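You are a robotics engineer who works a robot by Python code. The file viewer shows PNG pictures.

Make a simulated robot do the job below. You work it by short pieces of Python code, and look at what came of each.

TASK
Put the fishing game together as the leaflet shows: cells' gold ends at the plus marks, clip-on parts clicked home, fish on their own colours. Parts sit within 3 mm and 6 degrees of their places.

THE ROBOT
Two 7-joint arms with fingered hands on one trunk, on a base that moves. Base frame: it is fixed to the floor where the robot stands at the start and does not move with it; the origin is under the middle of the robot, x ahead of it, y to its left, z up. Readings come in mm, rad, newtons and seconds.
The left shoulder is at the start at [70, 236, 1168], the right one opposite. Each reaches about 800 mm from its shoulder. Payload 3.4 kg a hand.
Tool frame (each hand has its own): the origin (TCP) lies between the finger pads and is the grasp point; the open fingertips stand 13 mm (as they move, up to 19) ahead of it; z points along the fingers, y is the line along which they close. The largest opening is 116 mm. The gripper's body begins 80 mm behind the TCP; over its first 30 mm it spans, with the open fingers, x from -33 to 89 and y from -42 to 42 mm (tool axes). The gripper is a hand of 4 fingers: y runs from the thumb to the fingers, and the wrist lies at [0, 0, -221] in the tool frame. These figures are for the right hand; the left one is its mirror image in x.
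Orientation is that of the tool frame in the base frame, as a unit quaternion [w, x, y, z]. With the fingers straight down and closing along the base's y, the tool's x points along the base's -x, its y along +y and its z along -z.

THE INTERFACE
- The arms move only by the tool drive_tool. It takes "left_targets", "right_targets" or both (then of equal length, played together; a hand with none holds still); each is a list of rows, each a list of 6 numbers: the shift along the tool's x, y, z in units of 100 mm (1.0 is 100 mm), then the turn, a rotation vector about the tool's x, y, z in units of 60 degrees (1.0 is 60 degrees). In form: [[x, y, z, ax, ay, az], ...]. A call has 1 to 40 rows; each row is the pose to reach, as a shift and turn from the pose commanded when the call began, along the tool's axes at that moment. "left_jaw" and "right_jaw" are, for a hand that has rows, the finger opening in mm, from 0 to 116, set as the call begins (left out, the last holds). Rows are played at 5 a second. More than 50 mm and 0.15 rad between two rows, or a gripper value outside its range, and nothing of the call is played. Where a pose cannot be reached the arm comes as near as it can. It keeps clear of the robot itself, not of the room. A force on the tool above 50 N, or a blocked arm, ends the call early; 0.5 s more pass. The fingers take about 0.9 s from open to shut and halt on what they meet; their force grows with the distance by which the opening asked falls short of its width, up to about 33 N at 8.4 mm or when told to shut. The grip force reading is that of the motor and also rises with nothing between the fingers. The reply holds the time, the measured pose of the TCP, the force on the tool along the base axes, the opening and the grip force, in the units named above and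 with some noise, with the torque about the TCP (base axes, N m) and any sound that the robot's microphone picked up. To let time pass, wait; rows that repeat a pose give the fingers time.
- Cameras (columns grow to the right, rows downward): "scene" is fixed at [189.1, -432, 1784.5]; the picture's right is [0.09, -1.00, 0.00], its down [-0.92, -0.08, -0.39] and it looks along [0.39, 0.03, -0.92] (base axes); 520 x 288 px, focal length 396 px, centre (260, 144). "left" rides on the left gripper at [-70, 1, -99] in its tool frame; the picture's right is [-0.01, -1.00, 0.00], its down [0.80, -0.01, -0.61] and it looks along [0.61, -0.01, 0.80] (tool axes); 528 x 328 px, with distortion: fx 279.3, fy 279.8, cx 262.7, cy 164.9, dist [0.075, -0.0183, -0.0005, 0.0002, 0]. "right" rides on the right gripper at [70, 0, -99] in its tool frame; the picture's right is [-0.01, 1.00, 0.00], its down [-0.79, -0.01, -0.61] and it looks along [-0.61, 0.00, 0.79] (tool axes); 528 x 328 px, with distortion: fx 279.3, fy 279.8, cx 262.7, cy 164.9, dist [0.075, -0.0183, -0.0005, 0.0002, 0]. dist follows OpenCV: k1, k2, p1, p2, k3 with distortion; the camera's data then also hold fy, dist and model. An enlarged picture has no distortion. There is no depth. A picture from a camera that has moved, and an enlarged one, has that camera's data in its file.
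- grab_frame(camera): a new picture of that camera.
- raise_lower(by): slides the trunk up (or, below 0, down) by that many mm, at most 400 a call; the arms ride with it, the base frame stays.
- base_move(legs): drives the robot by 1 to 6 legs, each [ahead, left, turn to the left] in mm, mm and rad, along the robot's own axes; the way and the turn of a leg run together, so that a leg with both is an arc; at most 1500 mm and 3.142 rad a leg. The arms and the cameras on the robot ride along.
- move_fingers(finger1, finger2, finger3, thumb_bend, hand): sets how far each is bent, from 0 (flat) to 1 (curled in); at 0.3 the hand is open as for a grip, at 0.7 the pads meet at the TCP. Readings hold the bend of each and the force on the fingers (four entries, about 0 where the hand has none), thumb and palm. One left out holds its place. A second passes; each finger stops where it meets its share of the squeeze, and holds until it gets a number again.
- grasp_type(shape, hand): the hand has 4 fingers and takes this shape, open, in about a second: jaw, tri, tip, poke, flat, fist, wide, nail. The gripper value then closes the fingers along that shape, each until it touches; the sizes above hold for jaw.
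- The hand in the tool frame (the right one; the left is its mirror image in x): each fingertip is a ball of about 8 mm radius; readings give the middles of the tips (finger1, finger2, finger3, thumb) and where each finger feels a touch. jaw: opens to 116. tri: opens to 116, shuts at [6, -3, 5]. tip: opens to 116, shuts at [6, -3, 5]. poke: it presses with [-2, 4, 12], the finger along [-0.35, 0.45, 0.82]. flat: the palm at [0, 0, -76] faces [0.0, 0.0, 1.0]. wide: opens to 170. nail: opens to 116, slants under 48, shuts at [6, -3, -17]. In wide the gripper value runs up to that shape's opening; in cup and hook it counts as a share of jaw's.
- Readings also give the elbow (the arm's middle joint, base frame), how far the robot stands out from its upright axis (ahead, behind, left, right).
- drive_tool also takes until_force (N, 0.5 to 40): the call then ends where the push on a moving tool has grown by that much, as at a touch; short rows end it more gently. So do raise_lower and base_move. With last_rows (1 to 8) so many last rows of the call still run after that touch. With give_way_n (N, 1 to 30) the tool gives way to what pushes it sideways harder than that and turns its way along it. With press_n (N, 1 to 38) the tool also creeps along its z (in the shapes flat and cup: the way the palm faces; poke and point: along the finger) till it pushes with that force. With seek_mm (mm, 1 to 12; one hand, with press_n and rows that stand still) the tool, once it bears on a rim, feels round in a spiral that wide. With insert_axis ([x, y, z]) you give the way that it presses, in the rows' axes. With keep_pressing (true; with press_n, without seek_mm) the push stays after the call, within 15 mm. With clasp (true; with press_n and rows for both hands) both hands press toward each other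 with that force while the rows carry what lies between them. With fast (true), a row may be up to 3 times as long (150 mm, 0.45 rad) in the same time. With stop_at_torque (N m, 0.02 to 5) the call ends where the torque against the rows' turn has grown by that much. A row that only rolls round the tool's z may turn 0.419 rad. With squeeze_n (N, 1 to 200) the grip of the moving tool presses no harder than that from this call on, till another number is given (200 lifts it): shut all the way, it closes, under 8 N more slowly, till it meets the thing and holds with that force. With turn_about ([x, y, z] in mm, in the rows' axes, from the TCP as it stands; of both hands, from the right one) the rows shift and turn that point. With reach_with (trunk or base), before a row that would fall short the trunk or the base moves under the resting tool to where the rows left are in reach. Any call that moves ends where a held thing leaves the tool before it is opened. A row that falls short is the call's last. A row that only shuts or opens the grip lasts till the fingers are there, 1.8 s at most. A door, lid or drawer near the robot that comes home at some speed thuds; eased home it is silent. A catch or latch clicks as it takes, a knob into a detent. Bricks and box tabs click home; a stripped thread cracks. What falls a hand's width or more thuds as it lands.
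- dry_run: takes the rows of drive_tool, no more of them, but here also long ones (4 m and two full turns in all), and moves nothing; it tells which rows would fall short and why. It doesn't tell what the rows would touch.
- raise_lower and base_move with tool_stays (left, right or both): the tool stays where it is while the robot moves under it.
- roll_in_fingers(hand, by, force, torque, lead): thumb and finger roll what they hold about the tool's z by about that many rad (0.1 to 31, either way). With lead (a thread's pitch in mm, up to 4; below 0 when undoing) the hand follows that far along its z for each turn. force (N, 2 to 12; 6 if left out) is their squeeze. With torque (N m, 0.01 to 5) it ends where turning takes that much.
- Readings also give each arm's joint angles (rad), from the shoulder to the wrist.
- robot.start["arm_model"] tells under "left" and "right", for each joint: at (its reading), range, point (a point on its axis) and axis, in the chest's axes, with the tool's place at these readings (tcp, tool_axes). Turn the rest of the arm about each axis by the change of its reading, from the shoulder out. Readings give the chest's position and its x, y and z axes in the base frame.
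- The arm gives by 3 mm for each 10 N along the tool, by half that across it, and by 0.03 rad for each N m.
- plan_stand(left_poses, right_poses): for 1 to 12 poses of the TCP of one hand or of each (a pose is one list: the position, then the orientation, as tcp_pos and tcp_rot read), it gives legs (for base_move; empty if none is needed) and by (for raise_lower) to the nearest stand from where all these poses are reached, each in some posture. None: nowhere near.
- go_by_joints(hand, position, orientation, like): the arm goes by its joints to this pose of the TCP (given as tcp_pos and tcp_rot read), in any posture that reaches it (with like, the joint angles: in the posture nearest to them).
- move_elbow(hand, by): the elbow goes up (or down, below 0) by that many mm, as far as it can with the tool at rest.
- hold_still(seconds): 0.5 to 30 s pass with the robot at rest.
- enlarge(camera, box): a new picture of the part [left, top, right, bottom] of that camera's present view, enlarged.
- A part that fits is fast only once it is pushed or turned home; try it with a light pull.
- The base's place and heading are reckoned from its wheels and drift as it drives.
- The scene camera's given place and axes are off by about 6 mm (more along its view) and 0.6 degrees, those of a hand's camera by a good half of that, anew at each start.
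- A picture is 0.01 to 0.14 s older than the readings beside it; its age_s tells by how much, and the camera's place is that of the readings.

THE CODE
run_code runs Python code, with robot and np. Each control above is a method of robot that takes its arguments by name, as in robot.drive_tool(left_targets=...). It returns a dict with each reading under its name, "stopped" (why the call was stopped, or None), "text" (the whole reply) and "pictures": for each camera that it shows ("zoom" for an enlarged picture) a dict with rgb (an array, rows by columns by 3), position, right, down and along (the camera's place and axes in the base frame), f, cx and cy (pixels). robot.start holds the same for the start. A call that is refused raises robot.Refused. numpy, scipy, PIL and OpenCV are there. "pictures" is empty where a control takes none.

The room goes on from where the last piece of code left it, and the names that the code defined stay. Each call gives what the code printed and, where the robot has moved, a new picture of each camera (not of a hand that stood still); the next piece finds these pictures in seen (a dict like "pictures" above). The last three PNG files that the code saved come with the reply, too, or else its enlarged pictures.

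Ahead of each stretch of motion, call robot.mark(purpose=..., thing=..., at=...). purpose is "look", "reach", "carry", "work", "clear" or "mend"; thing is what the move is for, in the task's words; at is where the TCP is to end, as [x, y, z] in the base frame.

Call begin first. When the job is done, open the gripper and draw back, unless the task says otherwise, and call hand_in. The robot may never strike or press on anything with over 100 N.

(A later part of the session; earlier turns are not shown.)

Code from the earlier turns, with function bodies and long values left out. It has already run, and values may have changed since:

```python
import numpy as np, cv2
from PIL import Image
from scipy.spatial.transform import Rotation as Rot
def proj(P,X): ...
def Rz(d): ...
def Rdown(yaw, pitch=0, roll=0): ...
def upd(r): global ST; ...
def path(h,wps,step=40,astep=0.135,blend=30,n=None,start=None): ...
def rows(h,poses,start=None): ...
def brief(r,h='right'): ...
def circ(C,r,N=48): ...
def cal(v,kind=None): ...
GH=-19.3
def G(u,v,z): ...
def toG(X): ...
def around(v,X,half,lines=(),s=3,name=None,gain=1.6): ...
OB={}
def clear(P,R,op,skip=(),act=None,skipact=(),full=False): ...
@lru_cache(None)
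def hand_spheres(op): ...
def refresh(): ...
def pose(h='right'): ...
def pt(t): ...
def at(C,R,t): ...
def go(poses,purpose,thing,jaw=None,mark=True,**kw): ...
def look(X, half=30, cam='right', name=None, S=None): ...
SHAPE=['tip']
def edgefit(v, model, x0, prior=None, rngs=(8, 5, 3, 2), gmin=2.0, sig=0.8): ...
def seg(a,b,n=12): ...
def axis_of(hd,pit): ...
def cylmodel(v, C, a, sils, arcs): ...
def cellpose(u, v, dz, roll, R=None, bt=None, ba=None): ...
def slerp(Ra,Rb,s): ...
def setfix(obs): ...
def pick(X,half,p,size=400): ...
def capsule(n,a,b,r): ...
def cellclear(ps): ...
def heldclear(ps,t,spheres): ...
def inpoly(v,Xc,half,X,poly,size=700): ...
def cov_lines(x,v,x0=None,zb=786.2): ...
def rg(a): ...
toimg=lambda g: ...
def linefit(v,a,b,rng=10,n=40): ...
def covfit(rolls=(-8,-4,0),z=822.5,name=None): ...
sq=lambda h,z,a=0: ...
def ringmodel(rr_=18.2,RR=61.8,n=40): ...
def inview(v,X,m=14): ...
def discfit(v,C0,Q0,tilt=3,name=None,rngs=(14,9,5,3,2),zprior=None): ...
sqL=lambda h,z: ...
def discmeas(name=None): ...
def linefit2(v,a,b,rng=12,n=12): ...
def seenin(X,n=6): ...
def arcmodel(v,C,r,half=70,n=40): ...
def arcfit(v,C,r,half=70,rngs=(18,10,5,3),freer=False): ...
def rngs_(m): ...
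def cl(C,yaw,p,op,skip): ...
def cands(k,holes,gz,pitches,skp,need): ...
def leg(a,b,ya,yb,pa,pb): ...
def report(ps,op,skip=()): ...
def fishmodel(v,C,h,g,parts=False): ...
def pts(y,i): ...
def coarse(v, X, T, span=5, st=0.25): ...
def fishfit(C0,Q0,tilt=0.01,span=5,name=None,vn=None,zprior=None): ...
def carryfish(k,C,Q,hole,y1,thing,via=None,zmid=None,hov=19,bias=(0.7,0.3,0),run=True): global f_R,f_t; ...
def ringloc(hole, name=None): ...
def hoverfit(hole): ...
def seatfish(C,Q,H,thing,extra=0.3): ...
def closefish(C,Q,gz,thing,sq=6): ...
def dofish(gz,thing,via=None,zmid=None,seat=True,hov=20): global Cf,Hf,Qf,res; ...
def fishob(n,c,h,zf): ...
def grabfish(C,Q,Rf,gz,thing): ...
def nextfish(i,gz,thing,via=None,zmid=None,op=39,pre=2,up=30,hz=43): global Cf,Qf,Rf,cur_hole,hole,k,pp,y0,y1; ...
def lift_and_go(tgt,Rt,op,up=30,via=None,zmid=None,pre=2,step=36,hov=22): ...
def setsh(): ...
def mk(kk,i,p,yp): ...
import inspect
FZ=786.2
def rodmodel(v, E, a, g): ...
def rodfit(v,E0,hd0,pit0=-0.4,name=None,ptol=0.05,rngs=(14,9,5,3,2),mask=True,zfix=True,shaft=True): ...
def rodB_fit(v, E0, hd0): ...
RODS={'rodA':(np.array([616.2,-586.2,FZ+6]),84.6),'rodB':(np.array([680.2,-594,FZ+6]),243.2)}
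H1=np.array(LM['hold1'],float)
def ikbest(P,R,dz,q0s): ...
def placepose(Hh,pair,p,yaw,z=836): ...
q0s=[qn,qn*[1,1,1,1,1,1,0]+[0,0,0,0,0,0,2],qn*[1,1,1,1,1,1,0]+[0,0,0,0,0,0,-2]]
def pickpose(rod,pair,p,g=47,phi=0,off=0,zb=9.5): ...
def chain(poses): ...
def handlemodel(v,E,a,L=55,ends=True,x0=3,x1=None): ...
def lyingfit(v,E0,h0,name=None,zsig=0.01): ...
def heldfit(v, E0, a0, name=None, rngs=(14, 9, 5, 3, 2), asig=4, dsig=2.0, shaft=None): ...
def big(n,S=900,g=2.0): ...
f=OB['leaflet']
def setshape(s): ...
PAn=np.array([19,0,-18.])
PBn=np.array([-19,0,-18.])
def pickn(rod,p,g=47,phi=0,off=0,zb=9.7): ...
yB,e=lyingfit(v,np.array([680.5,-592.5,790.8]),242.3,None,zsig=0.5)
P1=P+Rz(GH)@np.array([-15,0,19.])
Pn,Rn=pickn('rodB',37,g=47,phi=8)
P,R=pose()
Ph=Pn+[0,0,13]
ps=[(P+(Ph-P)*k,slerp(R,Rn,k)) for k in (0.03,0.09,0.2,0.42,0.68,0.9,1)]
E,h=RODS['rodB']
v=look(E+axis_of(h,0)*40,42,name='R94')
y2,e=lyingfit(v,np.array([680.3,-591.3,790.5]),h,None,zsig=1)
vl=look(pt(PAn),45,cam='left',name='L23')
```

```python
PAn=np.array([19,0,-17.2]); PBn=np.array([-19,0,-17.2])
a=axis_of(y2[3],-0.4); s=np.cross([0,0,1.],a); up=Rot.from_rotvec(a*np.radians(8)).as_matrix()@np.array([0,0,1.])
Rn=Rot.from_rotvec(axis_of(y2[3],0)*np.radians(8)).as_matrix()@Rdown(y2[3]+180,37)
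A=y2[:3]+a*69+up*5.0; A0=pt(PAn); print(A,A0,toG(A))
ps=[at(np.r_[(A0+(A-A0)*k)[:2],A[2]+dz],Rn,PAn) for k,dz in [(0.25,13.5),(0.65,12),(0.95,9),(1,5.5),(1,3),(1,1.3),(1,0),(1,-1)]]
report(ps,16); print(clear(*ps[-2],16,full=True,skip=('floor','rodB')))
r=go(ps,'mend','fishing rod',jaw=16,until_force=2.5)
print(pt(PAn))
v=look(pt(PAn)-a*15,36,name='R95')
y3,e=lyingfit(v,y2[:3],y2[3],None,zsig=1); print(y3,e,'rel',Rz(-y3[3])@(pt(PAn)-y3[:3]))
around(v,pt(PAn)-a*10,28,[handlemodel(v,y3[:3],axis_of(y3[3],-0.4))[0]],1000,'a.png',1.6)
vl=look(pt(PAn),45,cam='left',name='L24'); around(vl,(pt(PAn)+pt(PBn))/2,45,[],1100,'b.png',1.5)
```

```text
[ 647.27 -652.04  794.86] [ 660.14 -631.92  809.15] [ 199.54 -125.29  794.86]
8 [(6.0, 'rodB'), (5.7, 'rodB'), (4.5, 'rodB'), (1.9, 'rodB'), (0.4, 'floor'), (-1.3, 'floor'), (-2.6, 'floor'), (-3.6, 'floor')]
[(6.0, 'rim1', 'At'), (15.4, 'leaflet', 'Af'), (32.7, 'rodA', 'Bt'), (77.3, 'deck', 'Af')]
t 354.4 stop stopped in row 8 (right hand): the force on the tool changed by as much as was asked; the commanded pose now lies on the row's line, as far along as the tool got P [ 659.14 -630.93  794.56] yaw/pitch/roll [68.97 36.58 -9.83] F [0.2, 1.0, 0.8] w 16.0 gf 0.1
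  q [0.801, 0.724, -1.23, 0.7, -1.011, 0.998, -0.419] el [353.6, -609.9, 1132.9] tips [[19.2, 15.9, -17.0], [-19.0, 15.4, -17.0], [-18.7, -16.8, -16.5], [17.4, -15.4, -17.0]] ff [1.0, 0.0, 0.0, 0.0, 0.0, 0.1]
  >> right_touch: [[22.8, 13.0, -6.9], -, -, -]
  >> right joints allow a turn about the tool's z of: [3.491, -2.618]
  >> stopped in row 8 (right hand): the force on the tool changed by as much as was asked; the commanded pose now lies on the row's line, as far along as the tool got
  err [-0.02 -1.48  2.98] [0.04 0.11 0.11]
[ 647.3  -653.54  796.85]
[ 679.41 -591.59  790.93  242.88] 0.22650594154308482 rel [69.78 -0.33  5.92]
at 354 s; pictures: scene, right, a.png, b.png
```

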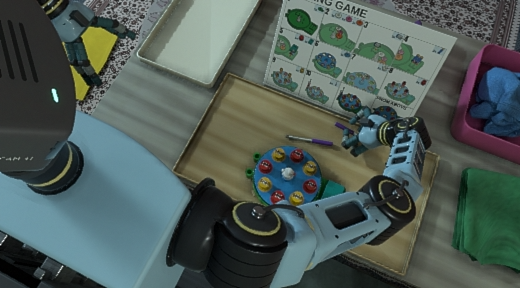

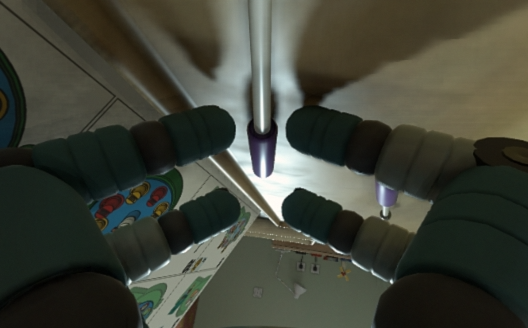

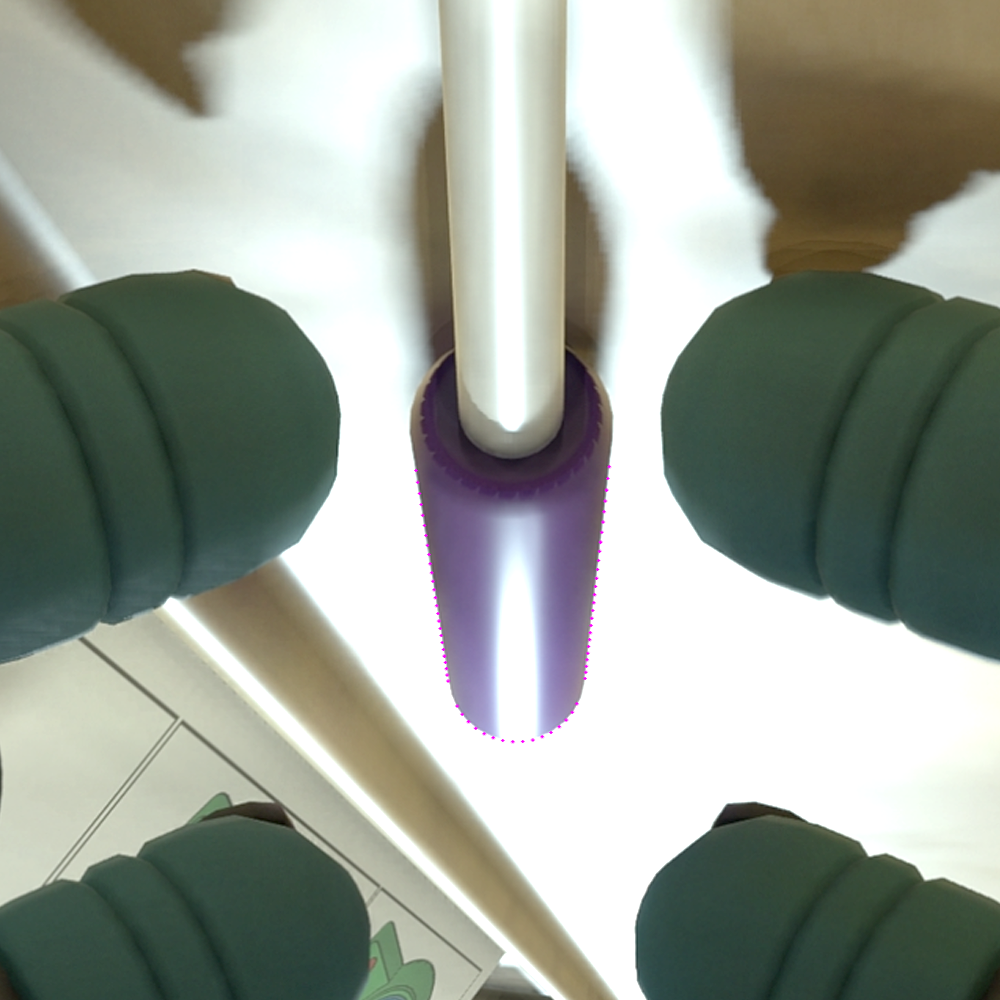

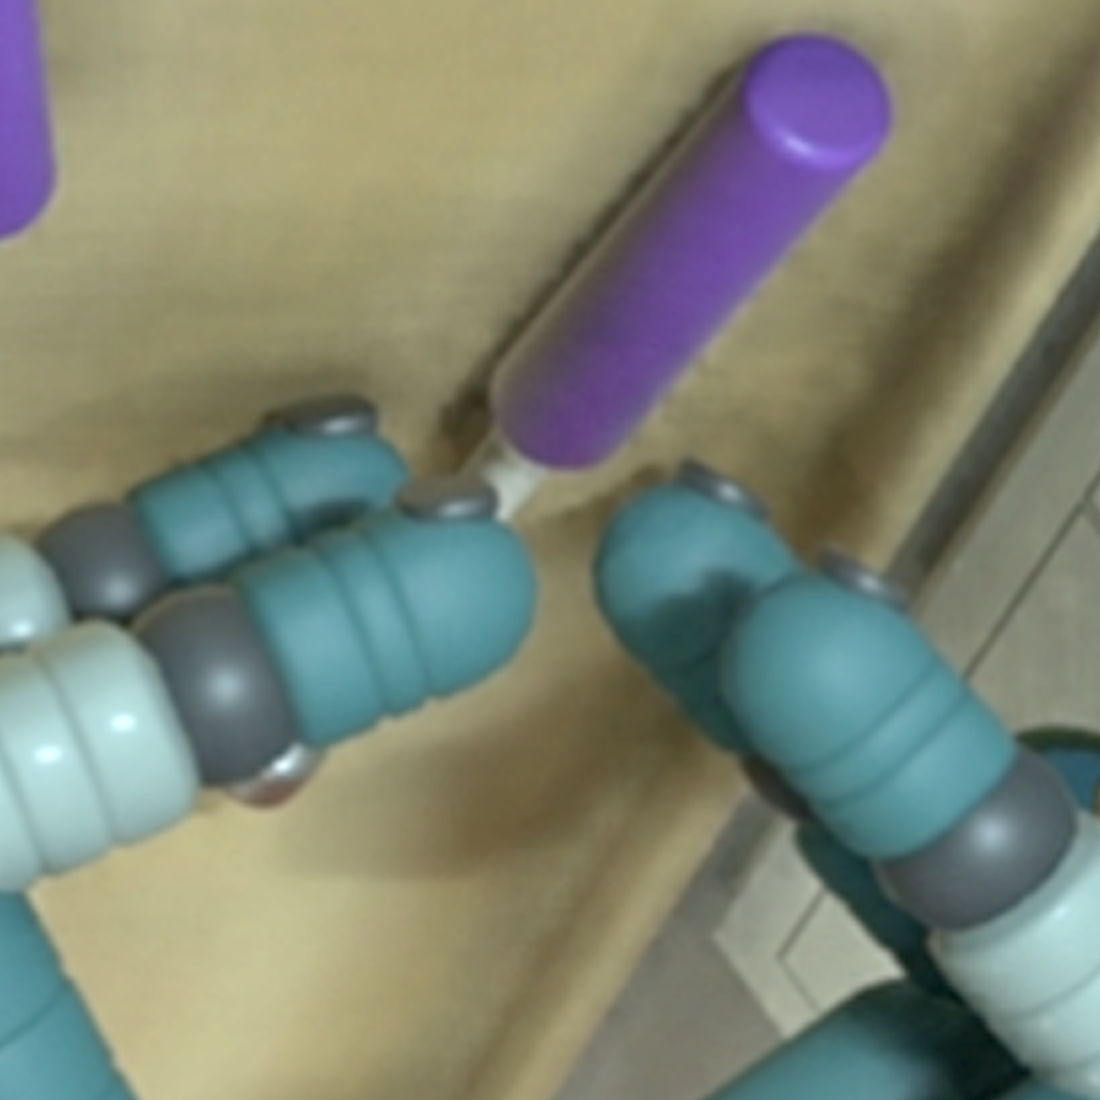

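```python
P,R=pose()
ps=[(P+[0,0,-z],R) for z in (0.5,1.0,1.4,1.6,1.6,1.6,1.6)]
r=go(ps,'mend','fishing rod',jaw=0,squeeze_n=5)
v=look(pt(PAn)-a*15,36,name='R96')
y4,e=lyingfit(v,y3[:3],y3[3],None,zsig=1); print(y4,e,'rel',Rz(-y4[3])@(pt(PAn)-y4[:3]))
around(v,pt(PAn)-a*10,28,[],1000,'a.png',1.8)
vl=look(pt(PAn),45,cam='left',name='L25'); around(vl,(pt(PAn)+pt(PBn))/2,35,[],1100,'b.png',1.5)
```

```text
t 356.8 stop None P [ 658.79 -630.73  794.47] yaw/pitch/roll [68.99 36.47 -9.9 ] F [-0.5, -1.0, 3.6] w 0.2 gf 5.0
  q [0.801, 0.723, -1.23, 0.698, -1.011, 0.998, -0.419] el [353.6, -609.9, 1132.9] tips [[18.6, 6.5, -17.8], [-18.5, 6.3, -17.6], [-19.4, -6.2, -16.7], [18.3, -5.7, -17.9]] ff [6.6, 0.0, 0.1, 0.0, 6.4, 0.1]
  >> right_touch: [[21.1, 3.0, -11.0], -, -, [19.0, -2.0, -11.0]]
  >> right joints allow a turn about the tool's z of: [3.491, -2.618]
  err [-0.35  0.2   1.51] [-0.12 -0.01 -0.02]
[ 679.59 -590.41  791.58  242.9 ] 0.08385409363052237 rel [70.89 -0.41  5.22]
at 357 s; pictures: scene, right, a.png, b.png
```

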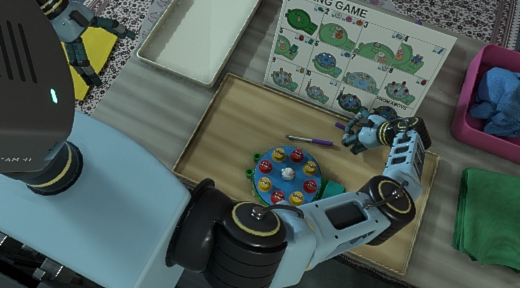

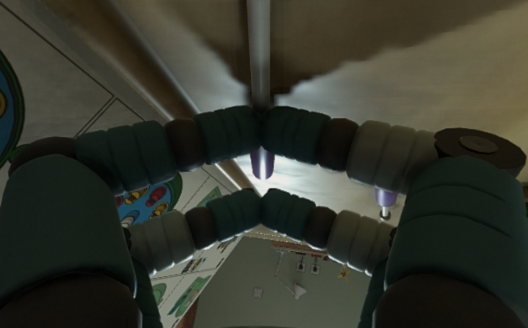

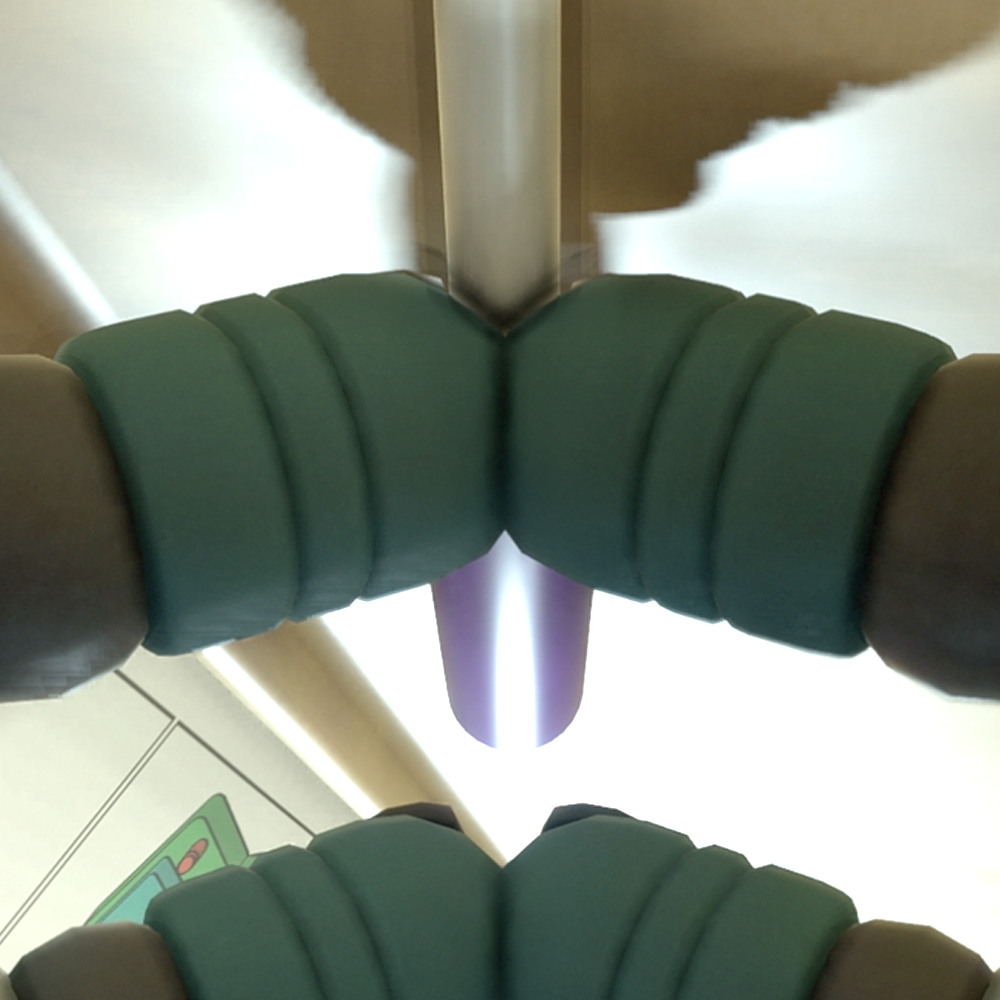

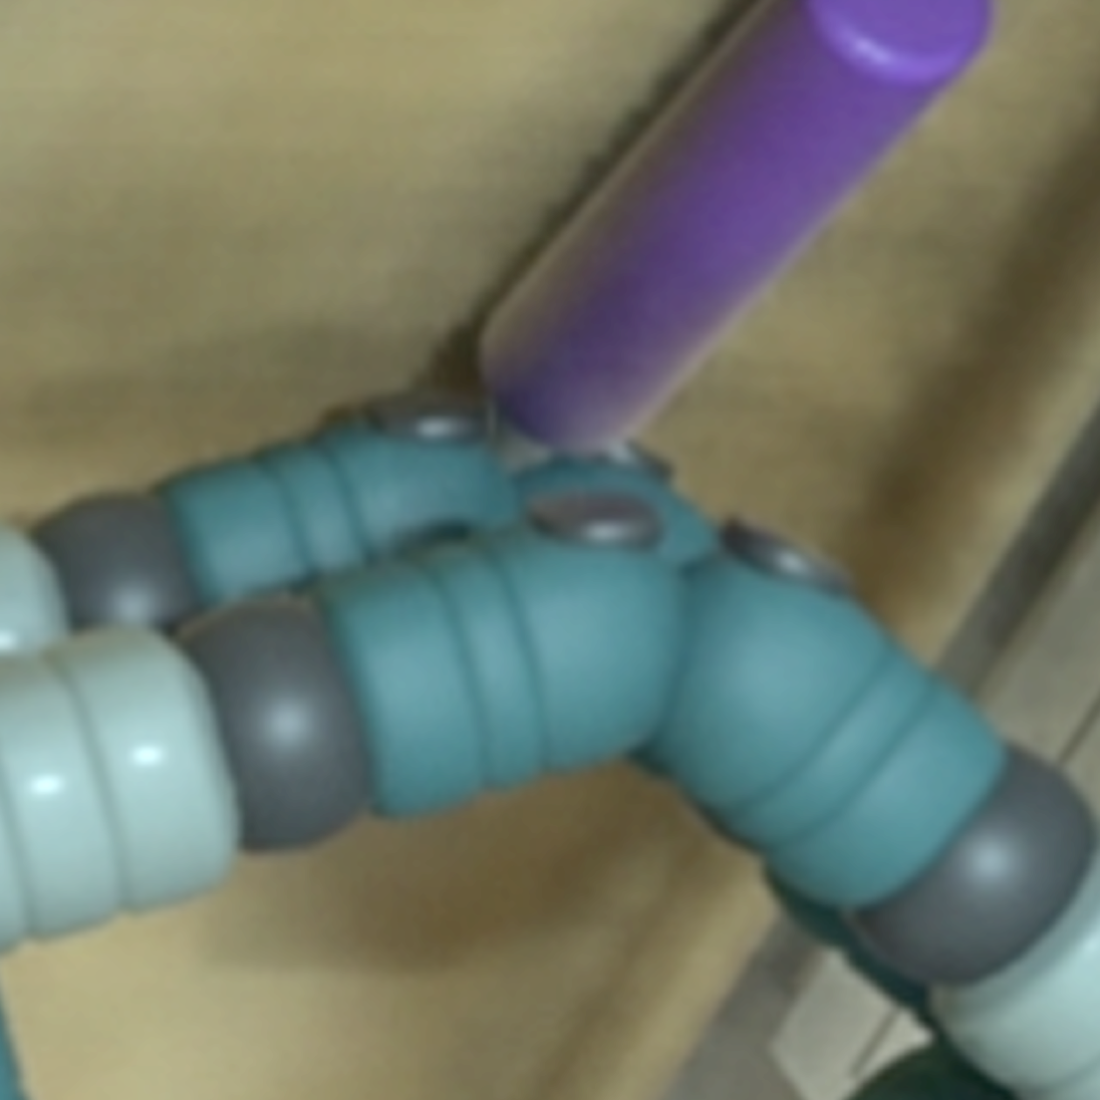

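```python
P,R=pose(); r_E=R.T@(y4[:3]-P); r_a=R.T@axis_of(y4[3],-0.4); print(r_E,r_a)
ps=[(P+[0,0,z],R) for z in (1.5,3.5,6,10,15,20)]
r=go(ps,'carry','fishing rod')
P,R=pose(); v=look(pt(PAn)-a*15,40,name='R97')
E=P+R@r_E; aa=R@r_a
around(v,pt(PAn)-a*10,30,[handlemodel(v,E,aa)[0]],1000,'a.png',1.8)
vl=look(pt(PAn),80,cam='left',name='L26'); around(vl,pt(PAn),70,[seg(E,E+aa*128,60)],1100,'b.png',1.5)
```

```text
[-34.55   0.11  29.54] [ 0.8   0.   -0.59]
t 358.6 stop None P [ 659.57 -629.79  813.14] yaw/pitch/roll [69.07 36.5  -9.98] F [0.3, -0.4, -0.3] w 0.2 gf 3.6
  q [0.808, 0.801, -1.239, 0.836, -1.028, 0.981, -0.342] el [339.0, -623.0, 1146.7] tips [[18.6, 6.5, -17.8], [-19.5, 6.0, -18.2], [-18.6, -7.4, -17.8], [19.7, -6.4, -17.0]] ff [2.3, 0.0, 0.0, 0.1, 2.3, 0.0]
  >> right_touch: [[21.5, 2.6, -10.7], -, -, [21.0, -2.2, -8.6]]
  >> right joints allow a turn about the tool's z of: [3.491, -2.618]
  err [ 0.78  0.94 -1.33] [ 0.   -0.07  0.04]
at 359 s; pictures: scene, right, a.png, b.png
```

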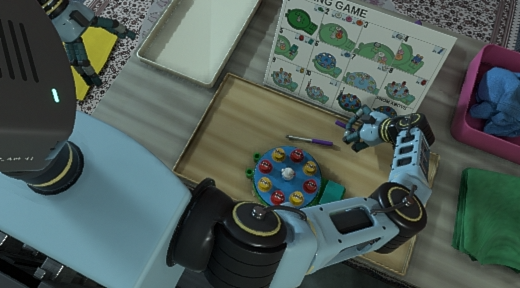

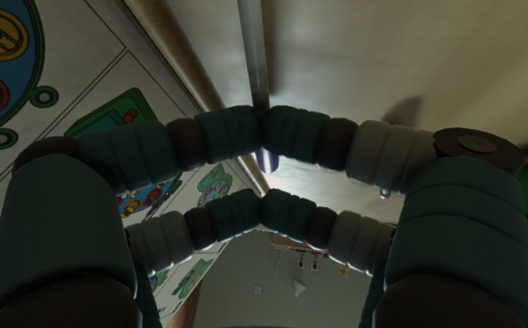

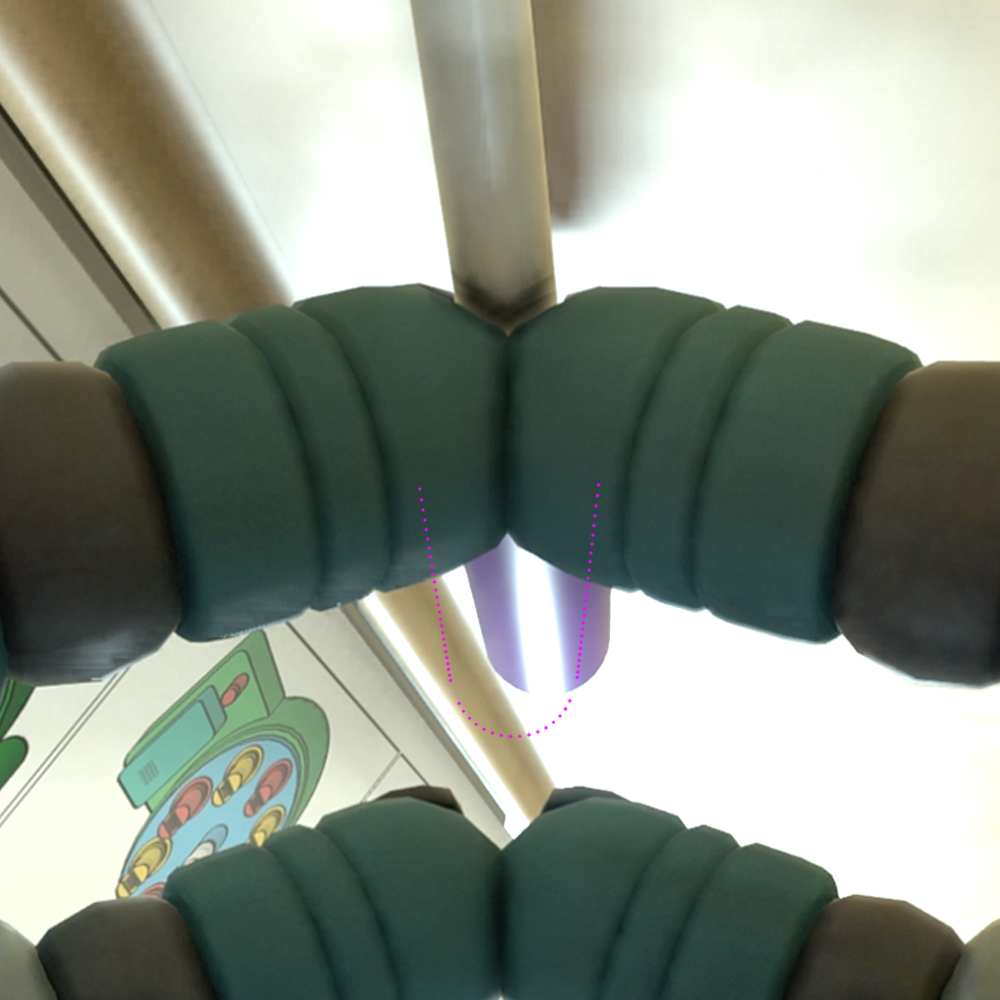

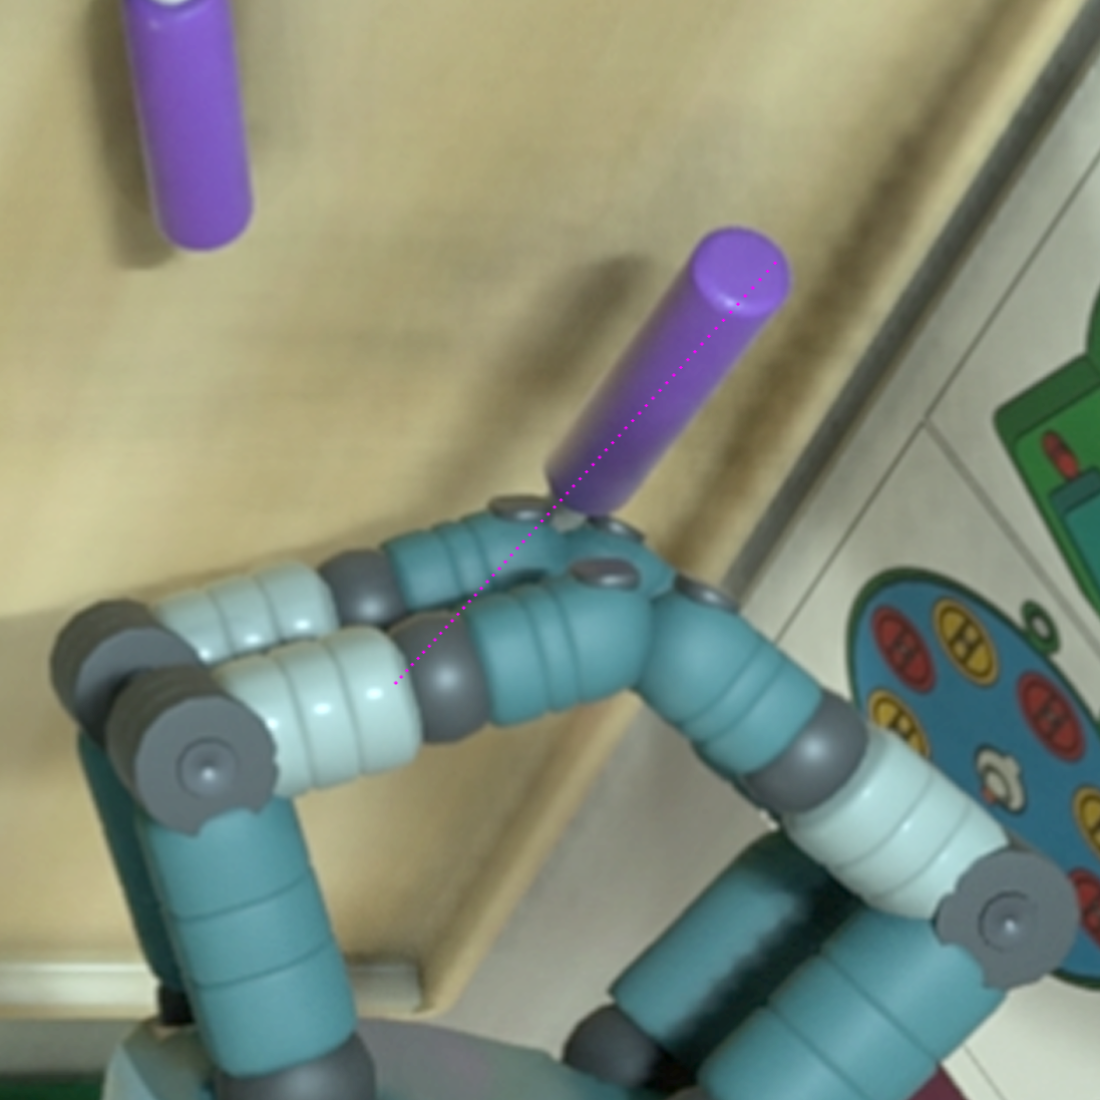

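```python
def rodsil(v,E,a,xs,rs):
    w=v['position']-E; w=w-a*(w@a); D=np.linalg.norm(w); w=w/D; s=np.cross(a,w); X=[]
    for sg in (1,-1):
        off=rs[:,None]*(sg*s*np.sqrt(1-(rs[:,None]/D)**2)+w*rs[:,None]/D); X.append(E+xs[:,None]*a+off)
    X=np.vstack(X); return X,np.tile(a,(len(X),1))
for nm,yy in (('R95',y3),('R96',y4),('R94',y2)):
    v=cal(nm); a_=axis_of(yy[3],-0.4); xs=np.linspace(84 if nm!='R94' else 60,112,30)
    p=proj(v,yy[:3]+xs[:,None]*a_); xs=xs[p[:,1]>25]
    mod=lambda y:rodsil(v,yy[:3]+np.cross([0,0,1],a_)*y[2],a_,xs,y[0]+y[1]*(xs-90)/100)
    y,e=edgefit(v,mod,[2.4,-1.7,0],None,(9,5,3,2)); print(nm,y,e,xs[[0,-1]])
v=cal('R97'); print(v['rgb'].shape); Image.fromarray(np.clip(v['rgb']*1.5,0,255).astype(np.uint8)).save('a.png')
```

```text
R95 [ 2.53 -1.61  0.04] 0.1965496927955262 [ 84.   102.34]
R96 [ 2.52 -1.64  0.06] 0.07891981313374372 [ 84.   104.28]
R94 [ 2.51 -1.72 -0.01] 0.13667326666837815 [60.   74.34]
(900, 899, 3)
at 359 s; pictures: a.png
```

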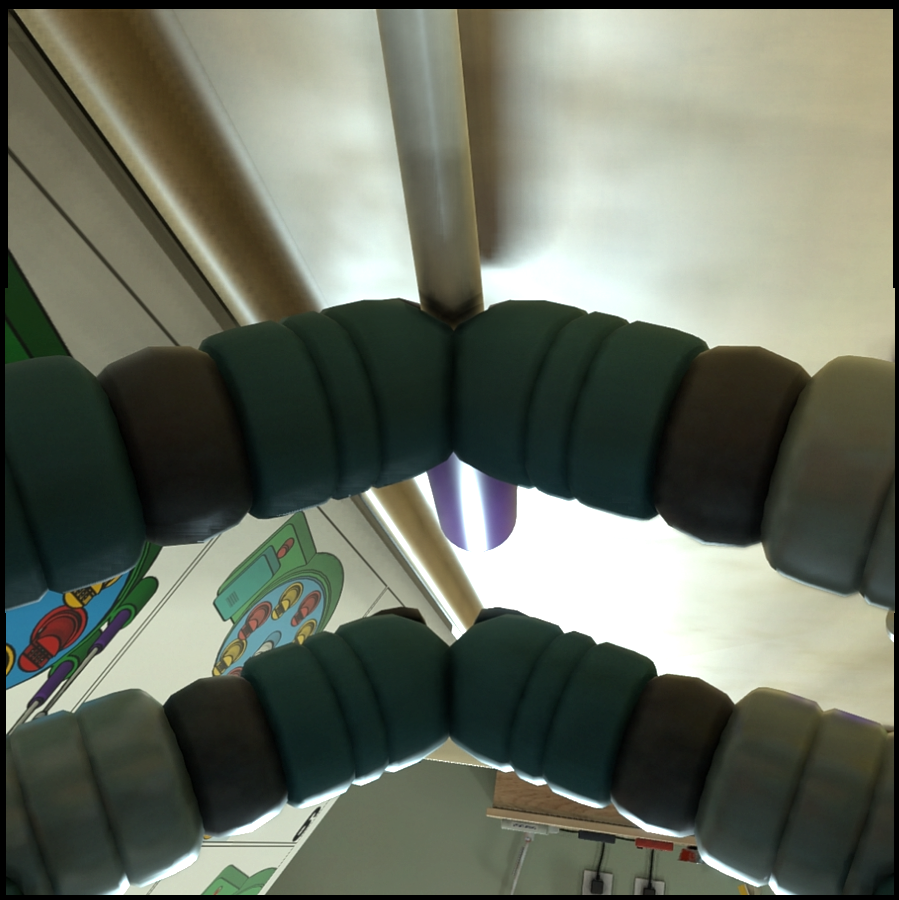

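```python
rsh=lambda x:2.52-1.65*(x-90)/100
def heldmodel(v,E,a):
    xs=np.linspace(80,118,26); X1,T1=rodsil(v,E,a,xs,rsh(xs))
    xs=np.linspace(3,30,18); X2,T2=rodsil(v,E,a,xs,np.full(18,6.0))
    X3,T3=cylmodel(v,E,a,[],[(0.6,5.8,65,16)])
    return np.vstack([X1,X2,X3]),np.vstack([T1,T2,T3])
def ball_hidden(v,X,Pq,Rq,op=-3.6,pad=1.0):
    S,tag=hand_spheres(op); Cc=S[:,:3]@Rq.T+Pq; m=~np.isin(tag,['cam','wrist','palm','rear']); Cc=Cc[m]; rr=S[m,3]
    d=X-v['position']; L_=np.linalg.norm(d,axis=1); d=d/L_[:,None]; c=Cc-v['position']; t=d@c.T
    dist=np.sqrt(np.maximum((c**2).sum(1)[None]-t**2,0)); return ((dist<rr[None]+pad)&(t<L_[:,None])).any(1)
def heldfit(v,Pq,Rq,tE,ta,name=None,rngs=(12,8,5,3,2),g=70,gsig=0.7):
    # unknowns in the tool frame: pinch point on the axis (3) and two tilts
    ta=ta/np.linalg.norm(ta); e1=np.array([0,1.,0]); e1-=ta*(e1@ta); e1/=np.linalg.norm(e1); e2=np.cross(ta,e1); C0=tE+ta*g
    def un(y):
        a_=ta+np.radians(y[3])*e1+np.radians(y[4])*e2; a_/=np.linalg.norm(a_); C_=C0+y[0]*ta+y[1]*e1+y[2]*e2
        return C_-a_*g,a_
    def raw(y): E_,a_=un(y); return heldmodel(v,Pq+Rq@E_,Rq@a_)
    y=np.zeros(5); Hh,Wd=v['rgb'].shape[:2]
    for it in range(2):
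        X0=raw(y)[0]; p=proj(v,X0); m=~ball_hidden(v,X0,Pq,Rq)&(p[:,0]>14)&(p[:,1]>14)&(p[:,0]<Wd-14)&(p[:,1]<Hh-14)
        m&=v['rgb'][np.clip(p[:,1].astype(int)-8,0,Hh-1),np.clip(p[:,0].astype(int),0,Wd-1)].sum(1)>0
        mod=lambda y:(raw(y)[0][m],raw(y)[1][m])
        y,e=edgefit(v,mod,y,lambda y:np.r_[y[0]/gsig*0.5,y[1:3]/3*0.3,y[3:5]/5*0.3],rngs if it==0 else rngs[-3:])
    tE2,ta2=un(y)
    if name: around(v,Pq+Rq@(tE2+ta2*62),36,[mod(y)[0]],1000,name,1.6)
    C_=tE2+ta2*((PAn-tE2)@ta2)
    print('rod in hand: g',round((PAn-tE2)@ta2,1),'axis-PA',(C_-PAn).round(2),'h',round(np.linalg.norm((C_-PAn)[[0,2]]),2),'swing',round(np.degrees(np.arcsin(ta2[1])),2),'pitch',round(np.degrees(np.arctan2(-ta2[2],ta2[0])),2),'e',round(e,2),'n',m.sum())
    return tE2,ta2
P,R=pose()
v96=cal('R96'); 
sw=np.radians(-3.2); ta0=r_a+np.array([0,sw,0]); C0=r_E+r_a*70+np.array([0.6,0,0.8])*2; tE0=C0-ta0*70
tE,ta=heldfit(cal('R97'),P,R,tE0,ta0,'a.png')
C_=r_E+r_a*((PAn-r_E)@r_a); print('before',C_-PAn,np.degrees(np.arctan2(-r_a[2],r_a[0])))
E=P+R@tE; aa=R@ta; print(E,E+aa*128)
around(cal('L26'),pt(PAn),70,[seg(E,E+aa*128,60),handlemodel(cal('L26'),E,aa)[0]],1100,'b.png',1.5)
```

```text
rod in hand: g 70.9 axis-PA [4.67 0.49 5.91] h 7.53 swing -2.33 pitch 38.14 e 0.22 n 66
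before [3.4  0.38 4.59] 36.508884673390064
[ 677.83 -588.49  806.03] [ 624.22 -704.67  809.47]
at 359 s; pictures: a.png, b.png
```

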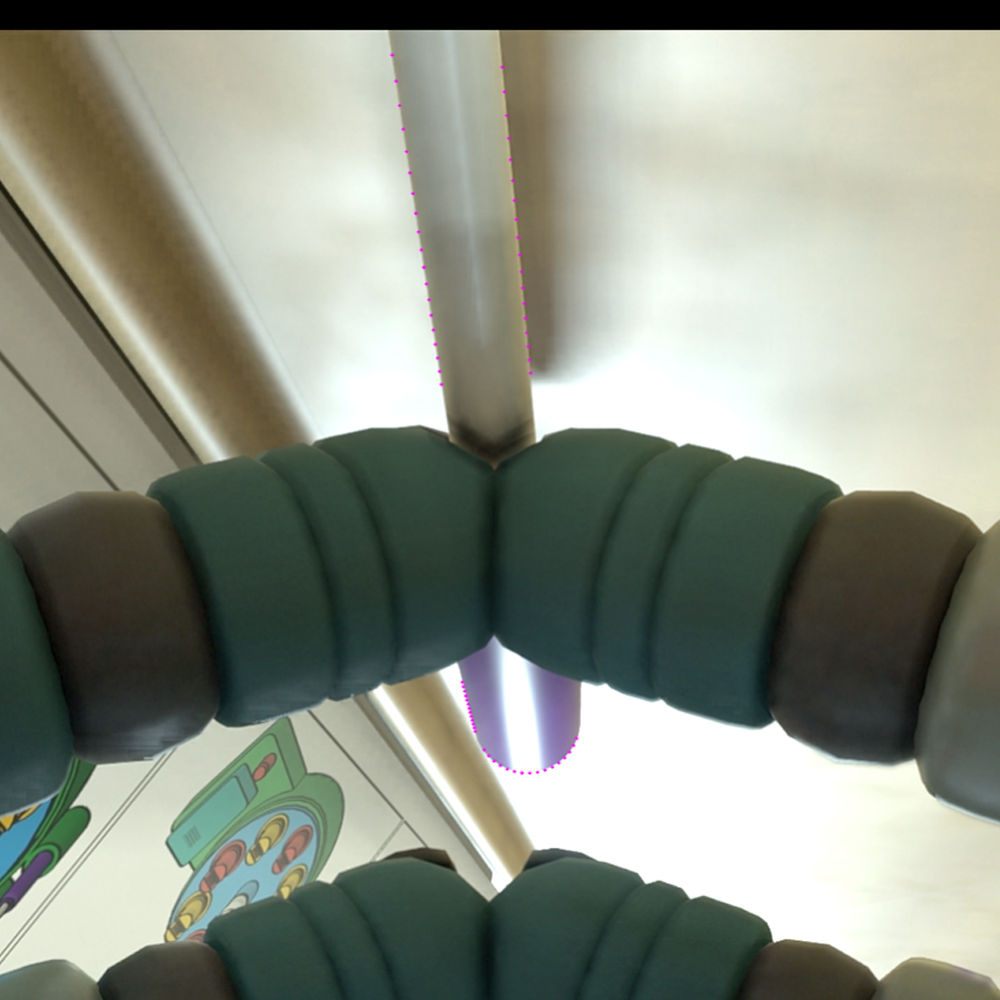

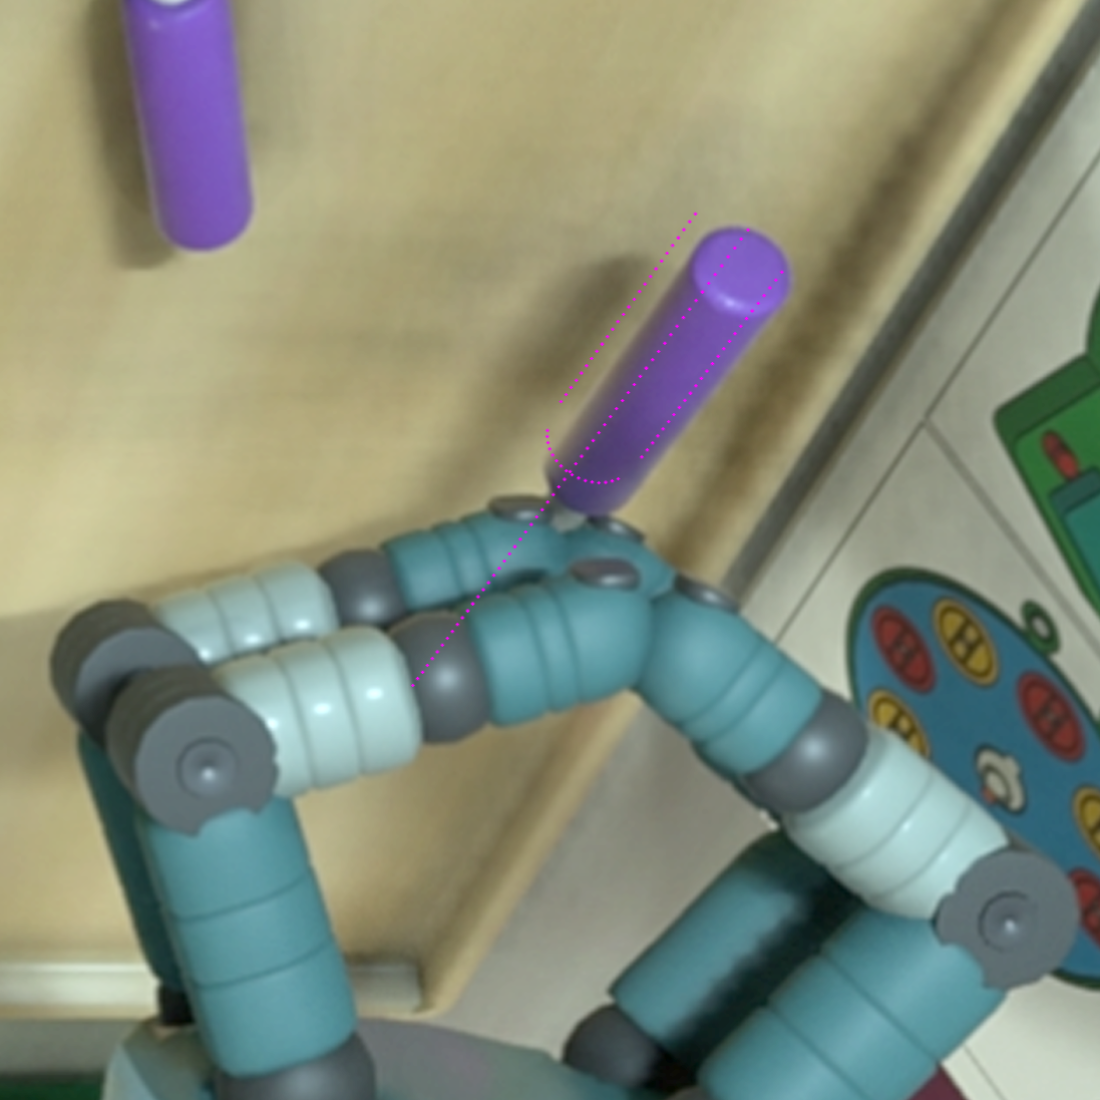

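```python
def Rupright(yaw,ta):
    R0_=Rdown(yaw,np.degrees(np.arctan2(-ta[2],ta[0]))-90); a_=R0_@ta; w=np.cross(a_,[0,0,1.])
    return Rot.from_rotvec(w/max(np.linalg.norm(w),1e-9)*np.arcsin(np.linalg.norm(w))).as_matrix()@R0_
def rodclear(ps,tE,ta,skip=()):
    xs=np.r_[np.linspace(5,51,8),np.linspace(60,118,8),124]; rs=np.r_[np.full(8,7.5),np.full(8,3),6.5]; o=[]
    for p_,r_ in ps:
        X=p_+(tE+xs[:,None]*ta)@r_.T; o.append(min((round(float((f(X)-rs).min()),1),k) for k,f in OB.items() if k not in skip))
    return o
OBrodB=OB.pop('rodB',None)
Rt=Rupright(92,ta); P,R=pose(); A0=pt(PAn)
tgt=at(np.array([H1[0],H1[1],H1[2]+11]),Rt,tE)
At=tgt[0]+Rt@PAn; print(toG(At))
wps=[at(A0+Rz(GH)@np.array([-8,12,35.]),slerp(R,Rt,0.08),PAn),at(G(140,30,905),slerp(R,Rt,0.58),PAn),at(At+Rz(GH)@np.array([22,8,16.]),slerp(R,Rt,0.96),PAn),tgt]
ps=path('right',wps,step=30,astep=0.115,blend=35)
report(ps,0); print(rodclear(ps,tE,ta))
Pf=tgt[0]-[0,0,36]; print(robot.dry_run(right_targets=rows('right',ps+[(Pf,Rt)]))['text']); print(clear(Pf,Rt,0,full=True))
print(ikbest(*tgt,115,q0s)[1:4],ikbest(Pf,Rt,115,q0s)[1:4])
```

```text
[ 21.39 103.56 894.79]
16 [(33.6, 'floor'), (54.1, 'floor'), (59.6, 'rodA'), (63.6, 'rodA'), (60.8, 'F0'), (59.7, 'F0'), (63.7, 'F0'), (65.2, 'F1'), (63.9, 'F1'), (62.8, 'F1'), (60.8, 'F1'), (60.9, 'F1'), (64.9, 'F2'), (59.4, 'hold1'), (50.2, 'F2'), (44.3, 'F2')]
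[(23.6, 'floor'), (37.4, 'floor'), (41.2, 'floor'), (42.9, 'floor'), (44.7, 'floor'), (46.2, 'rodA'), (46.1, 'rodA'), (45.4, 'rodA'), (43.9, 'rodA'), (45.9, 'rodA'), (42.0, 'wall'), (36.1, 'wall'), (32.0, 'disc'), (24.1, 'hold1'), (12.9, 'hold1'), (8.2, 'hold1')]
every row is in reach
right fingertips at the last pose, as now bent (base frame): [[550.0, -376.0, 860.0], [550.0, -353.0, 830.0], [563.0, -352.0, 831.0], [562.0, -377.0, 860.0]]
[(18.5, 'hold1', 'Bt'), (23.8, 'F2', 'At'), (24.5, 'hold2', 'Bt'), (27.0, 'wall', 'Bt')]
(np.float64(-0.09808424857842102), np.float64(0.0007400566680577296), array([ 1.23, -0.03, -2.18,  1.59, -2.1 ,  1.91,  1.5 ])) (np.float64(-0.15853581070389522), np.float64(0.0008560008380142225), array([ 1.15, -0.07, -2.23,  1.46, -2.15,  1.85,  1.47]))
at 359 s; pictures: scene
```

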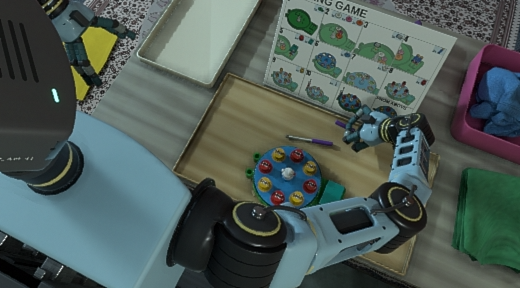

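```python
r=go(ps,'carry','fishing rod')
P,R=pose(); v=look(pt(PAn)+[0,0,-15],48,name='R98')
tE,ta=heldfit(v,P,R,tE,ta,'a.png')
E=P+R@tE; aa=R@ta; print('E',toG(E),'axis',Rz(-GH)@aa)
v2=look(H1,22,name='R99'); around(v2,H1,20,[circ(H1,10.5),circ(H1,6.35),handlemodel(v2,E,aa)[0]],1000,'b.png',1.6)
vs=look(H1+[0,0,50],70,cam='scene',name='S21'); vl=look(H1+[0,0,50],70,cam='left',name='L27')
Image.fromarray(np.hstack([around(vs,H1+[0,0,50],70,[],900,None,1.3),around(vl,H1+[0,0,50],70,[],900,None,1.3)])).save('c.png')
```

```text
t 362.3 stop None P [ 555.75 -379.3   868.38] yaw/pitch/roll [ 89.12 -51.71  -3.7 ] F [0.1, -0.2, -0.2] w 0.2 gf 3.1
  q [1.216, -0.035, -2.176, 1.578, -2.114, 1.918, 1.494] el [498.9, -456.2, 1173.7] tips [[19.3, 4.7, -18.9], [-19.5, 6.0, -18.2], [-18.3, -5.0, -16.5], [19.3, -3.5, -17.5]] ff [0.0, 0.0, 0.0, 0.1, 0.0, 0.1]
  >> right joints allow a turn about the tool's z of: [1.571, -4.538]
  err [-0.12 -0.37 -0.86] [0.08 0.04 0.03]
rod in hand: g 80.0 axis-PA [5.9  0.76 7.74] h 9.74 swing -2.36 pitch 37.12 e 0.21 n 84
E [ 23.62  95.19 813.73] axis [ 0.01 -0.02  1.  ]
at 362 s; pictures: scene, right, a.png, b.png, c.png
```

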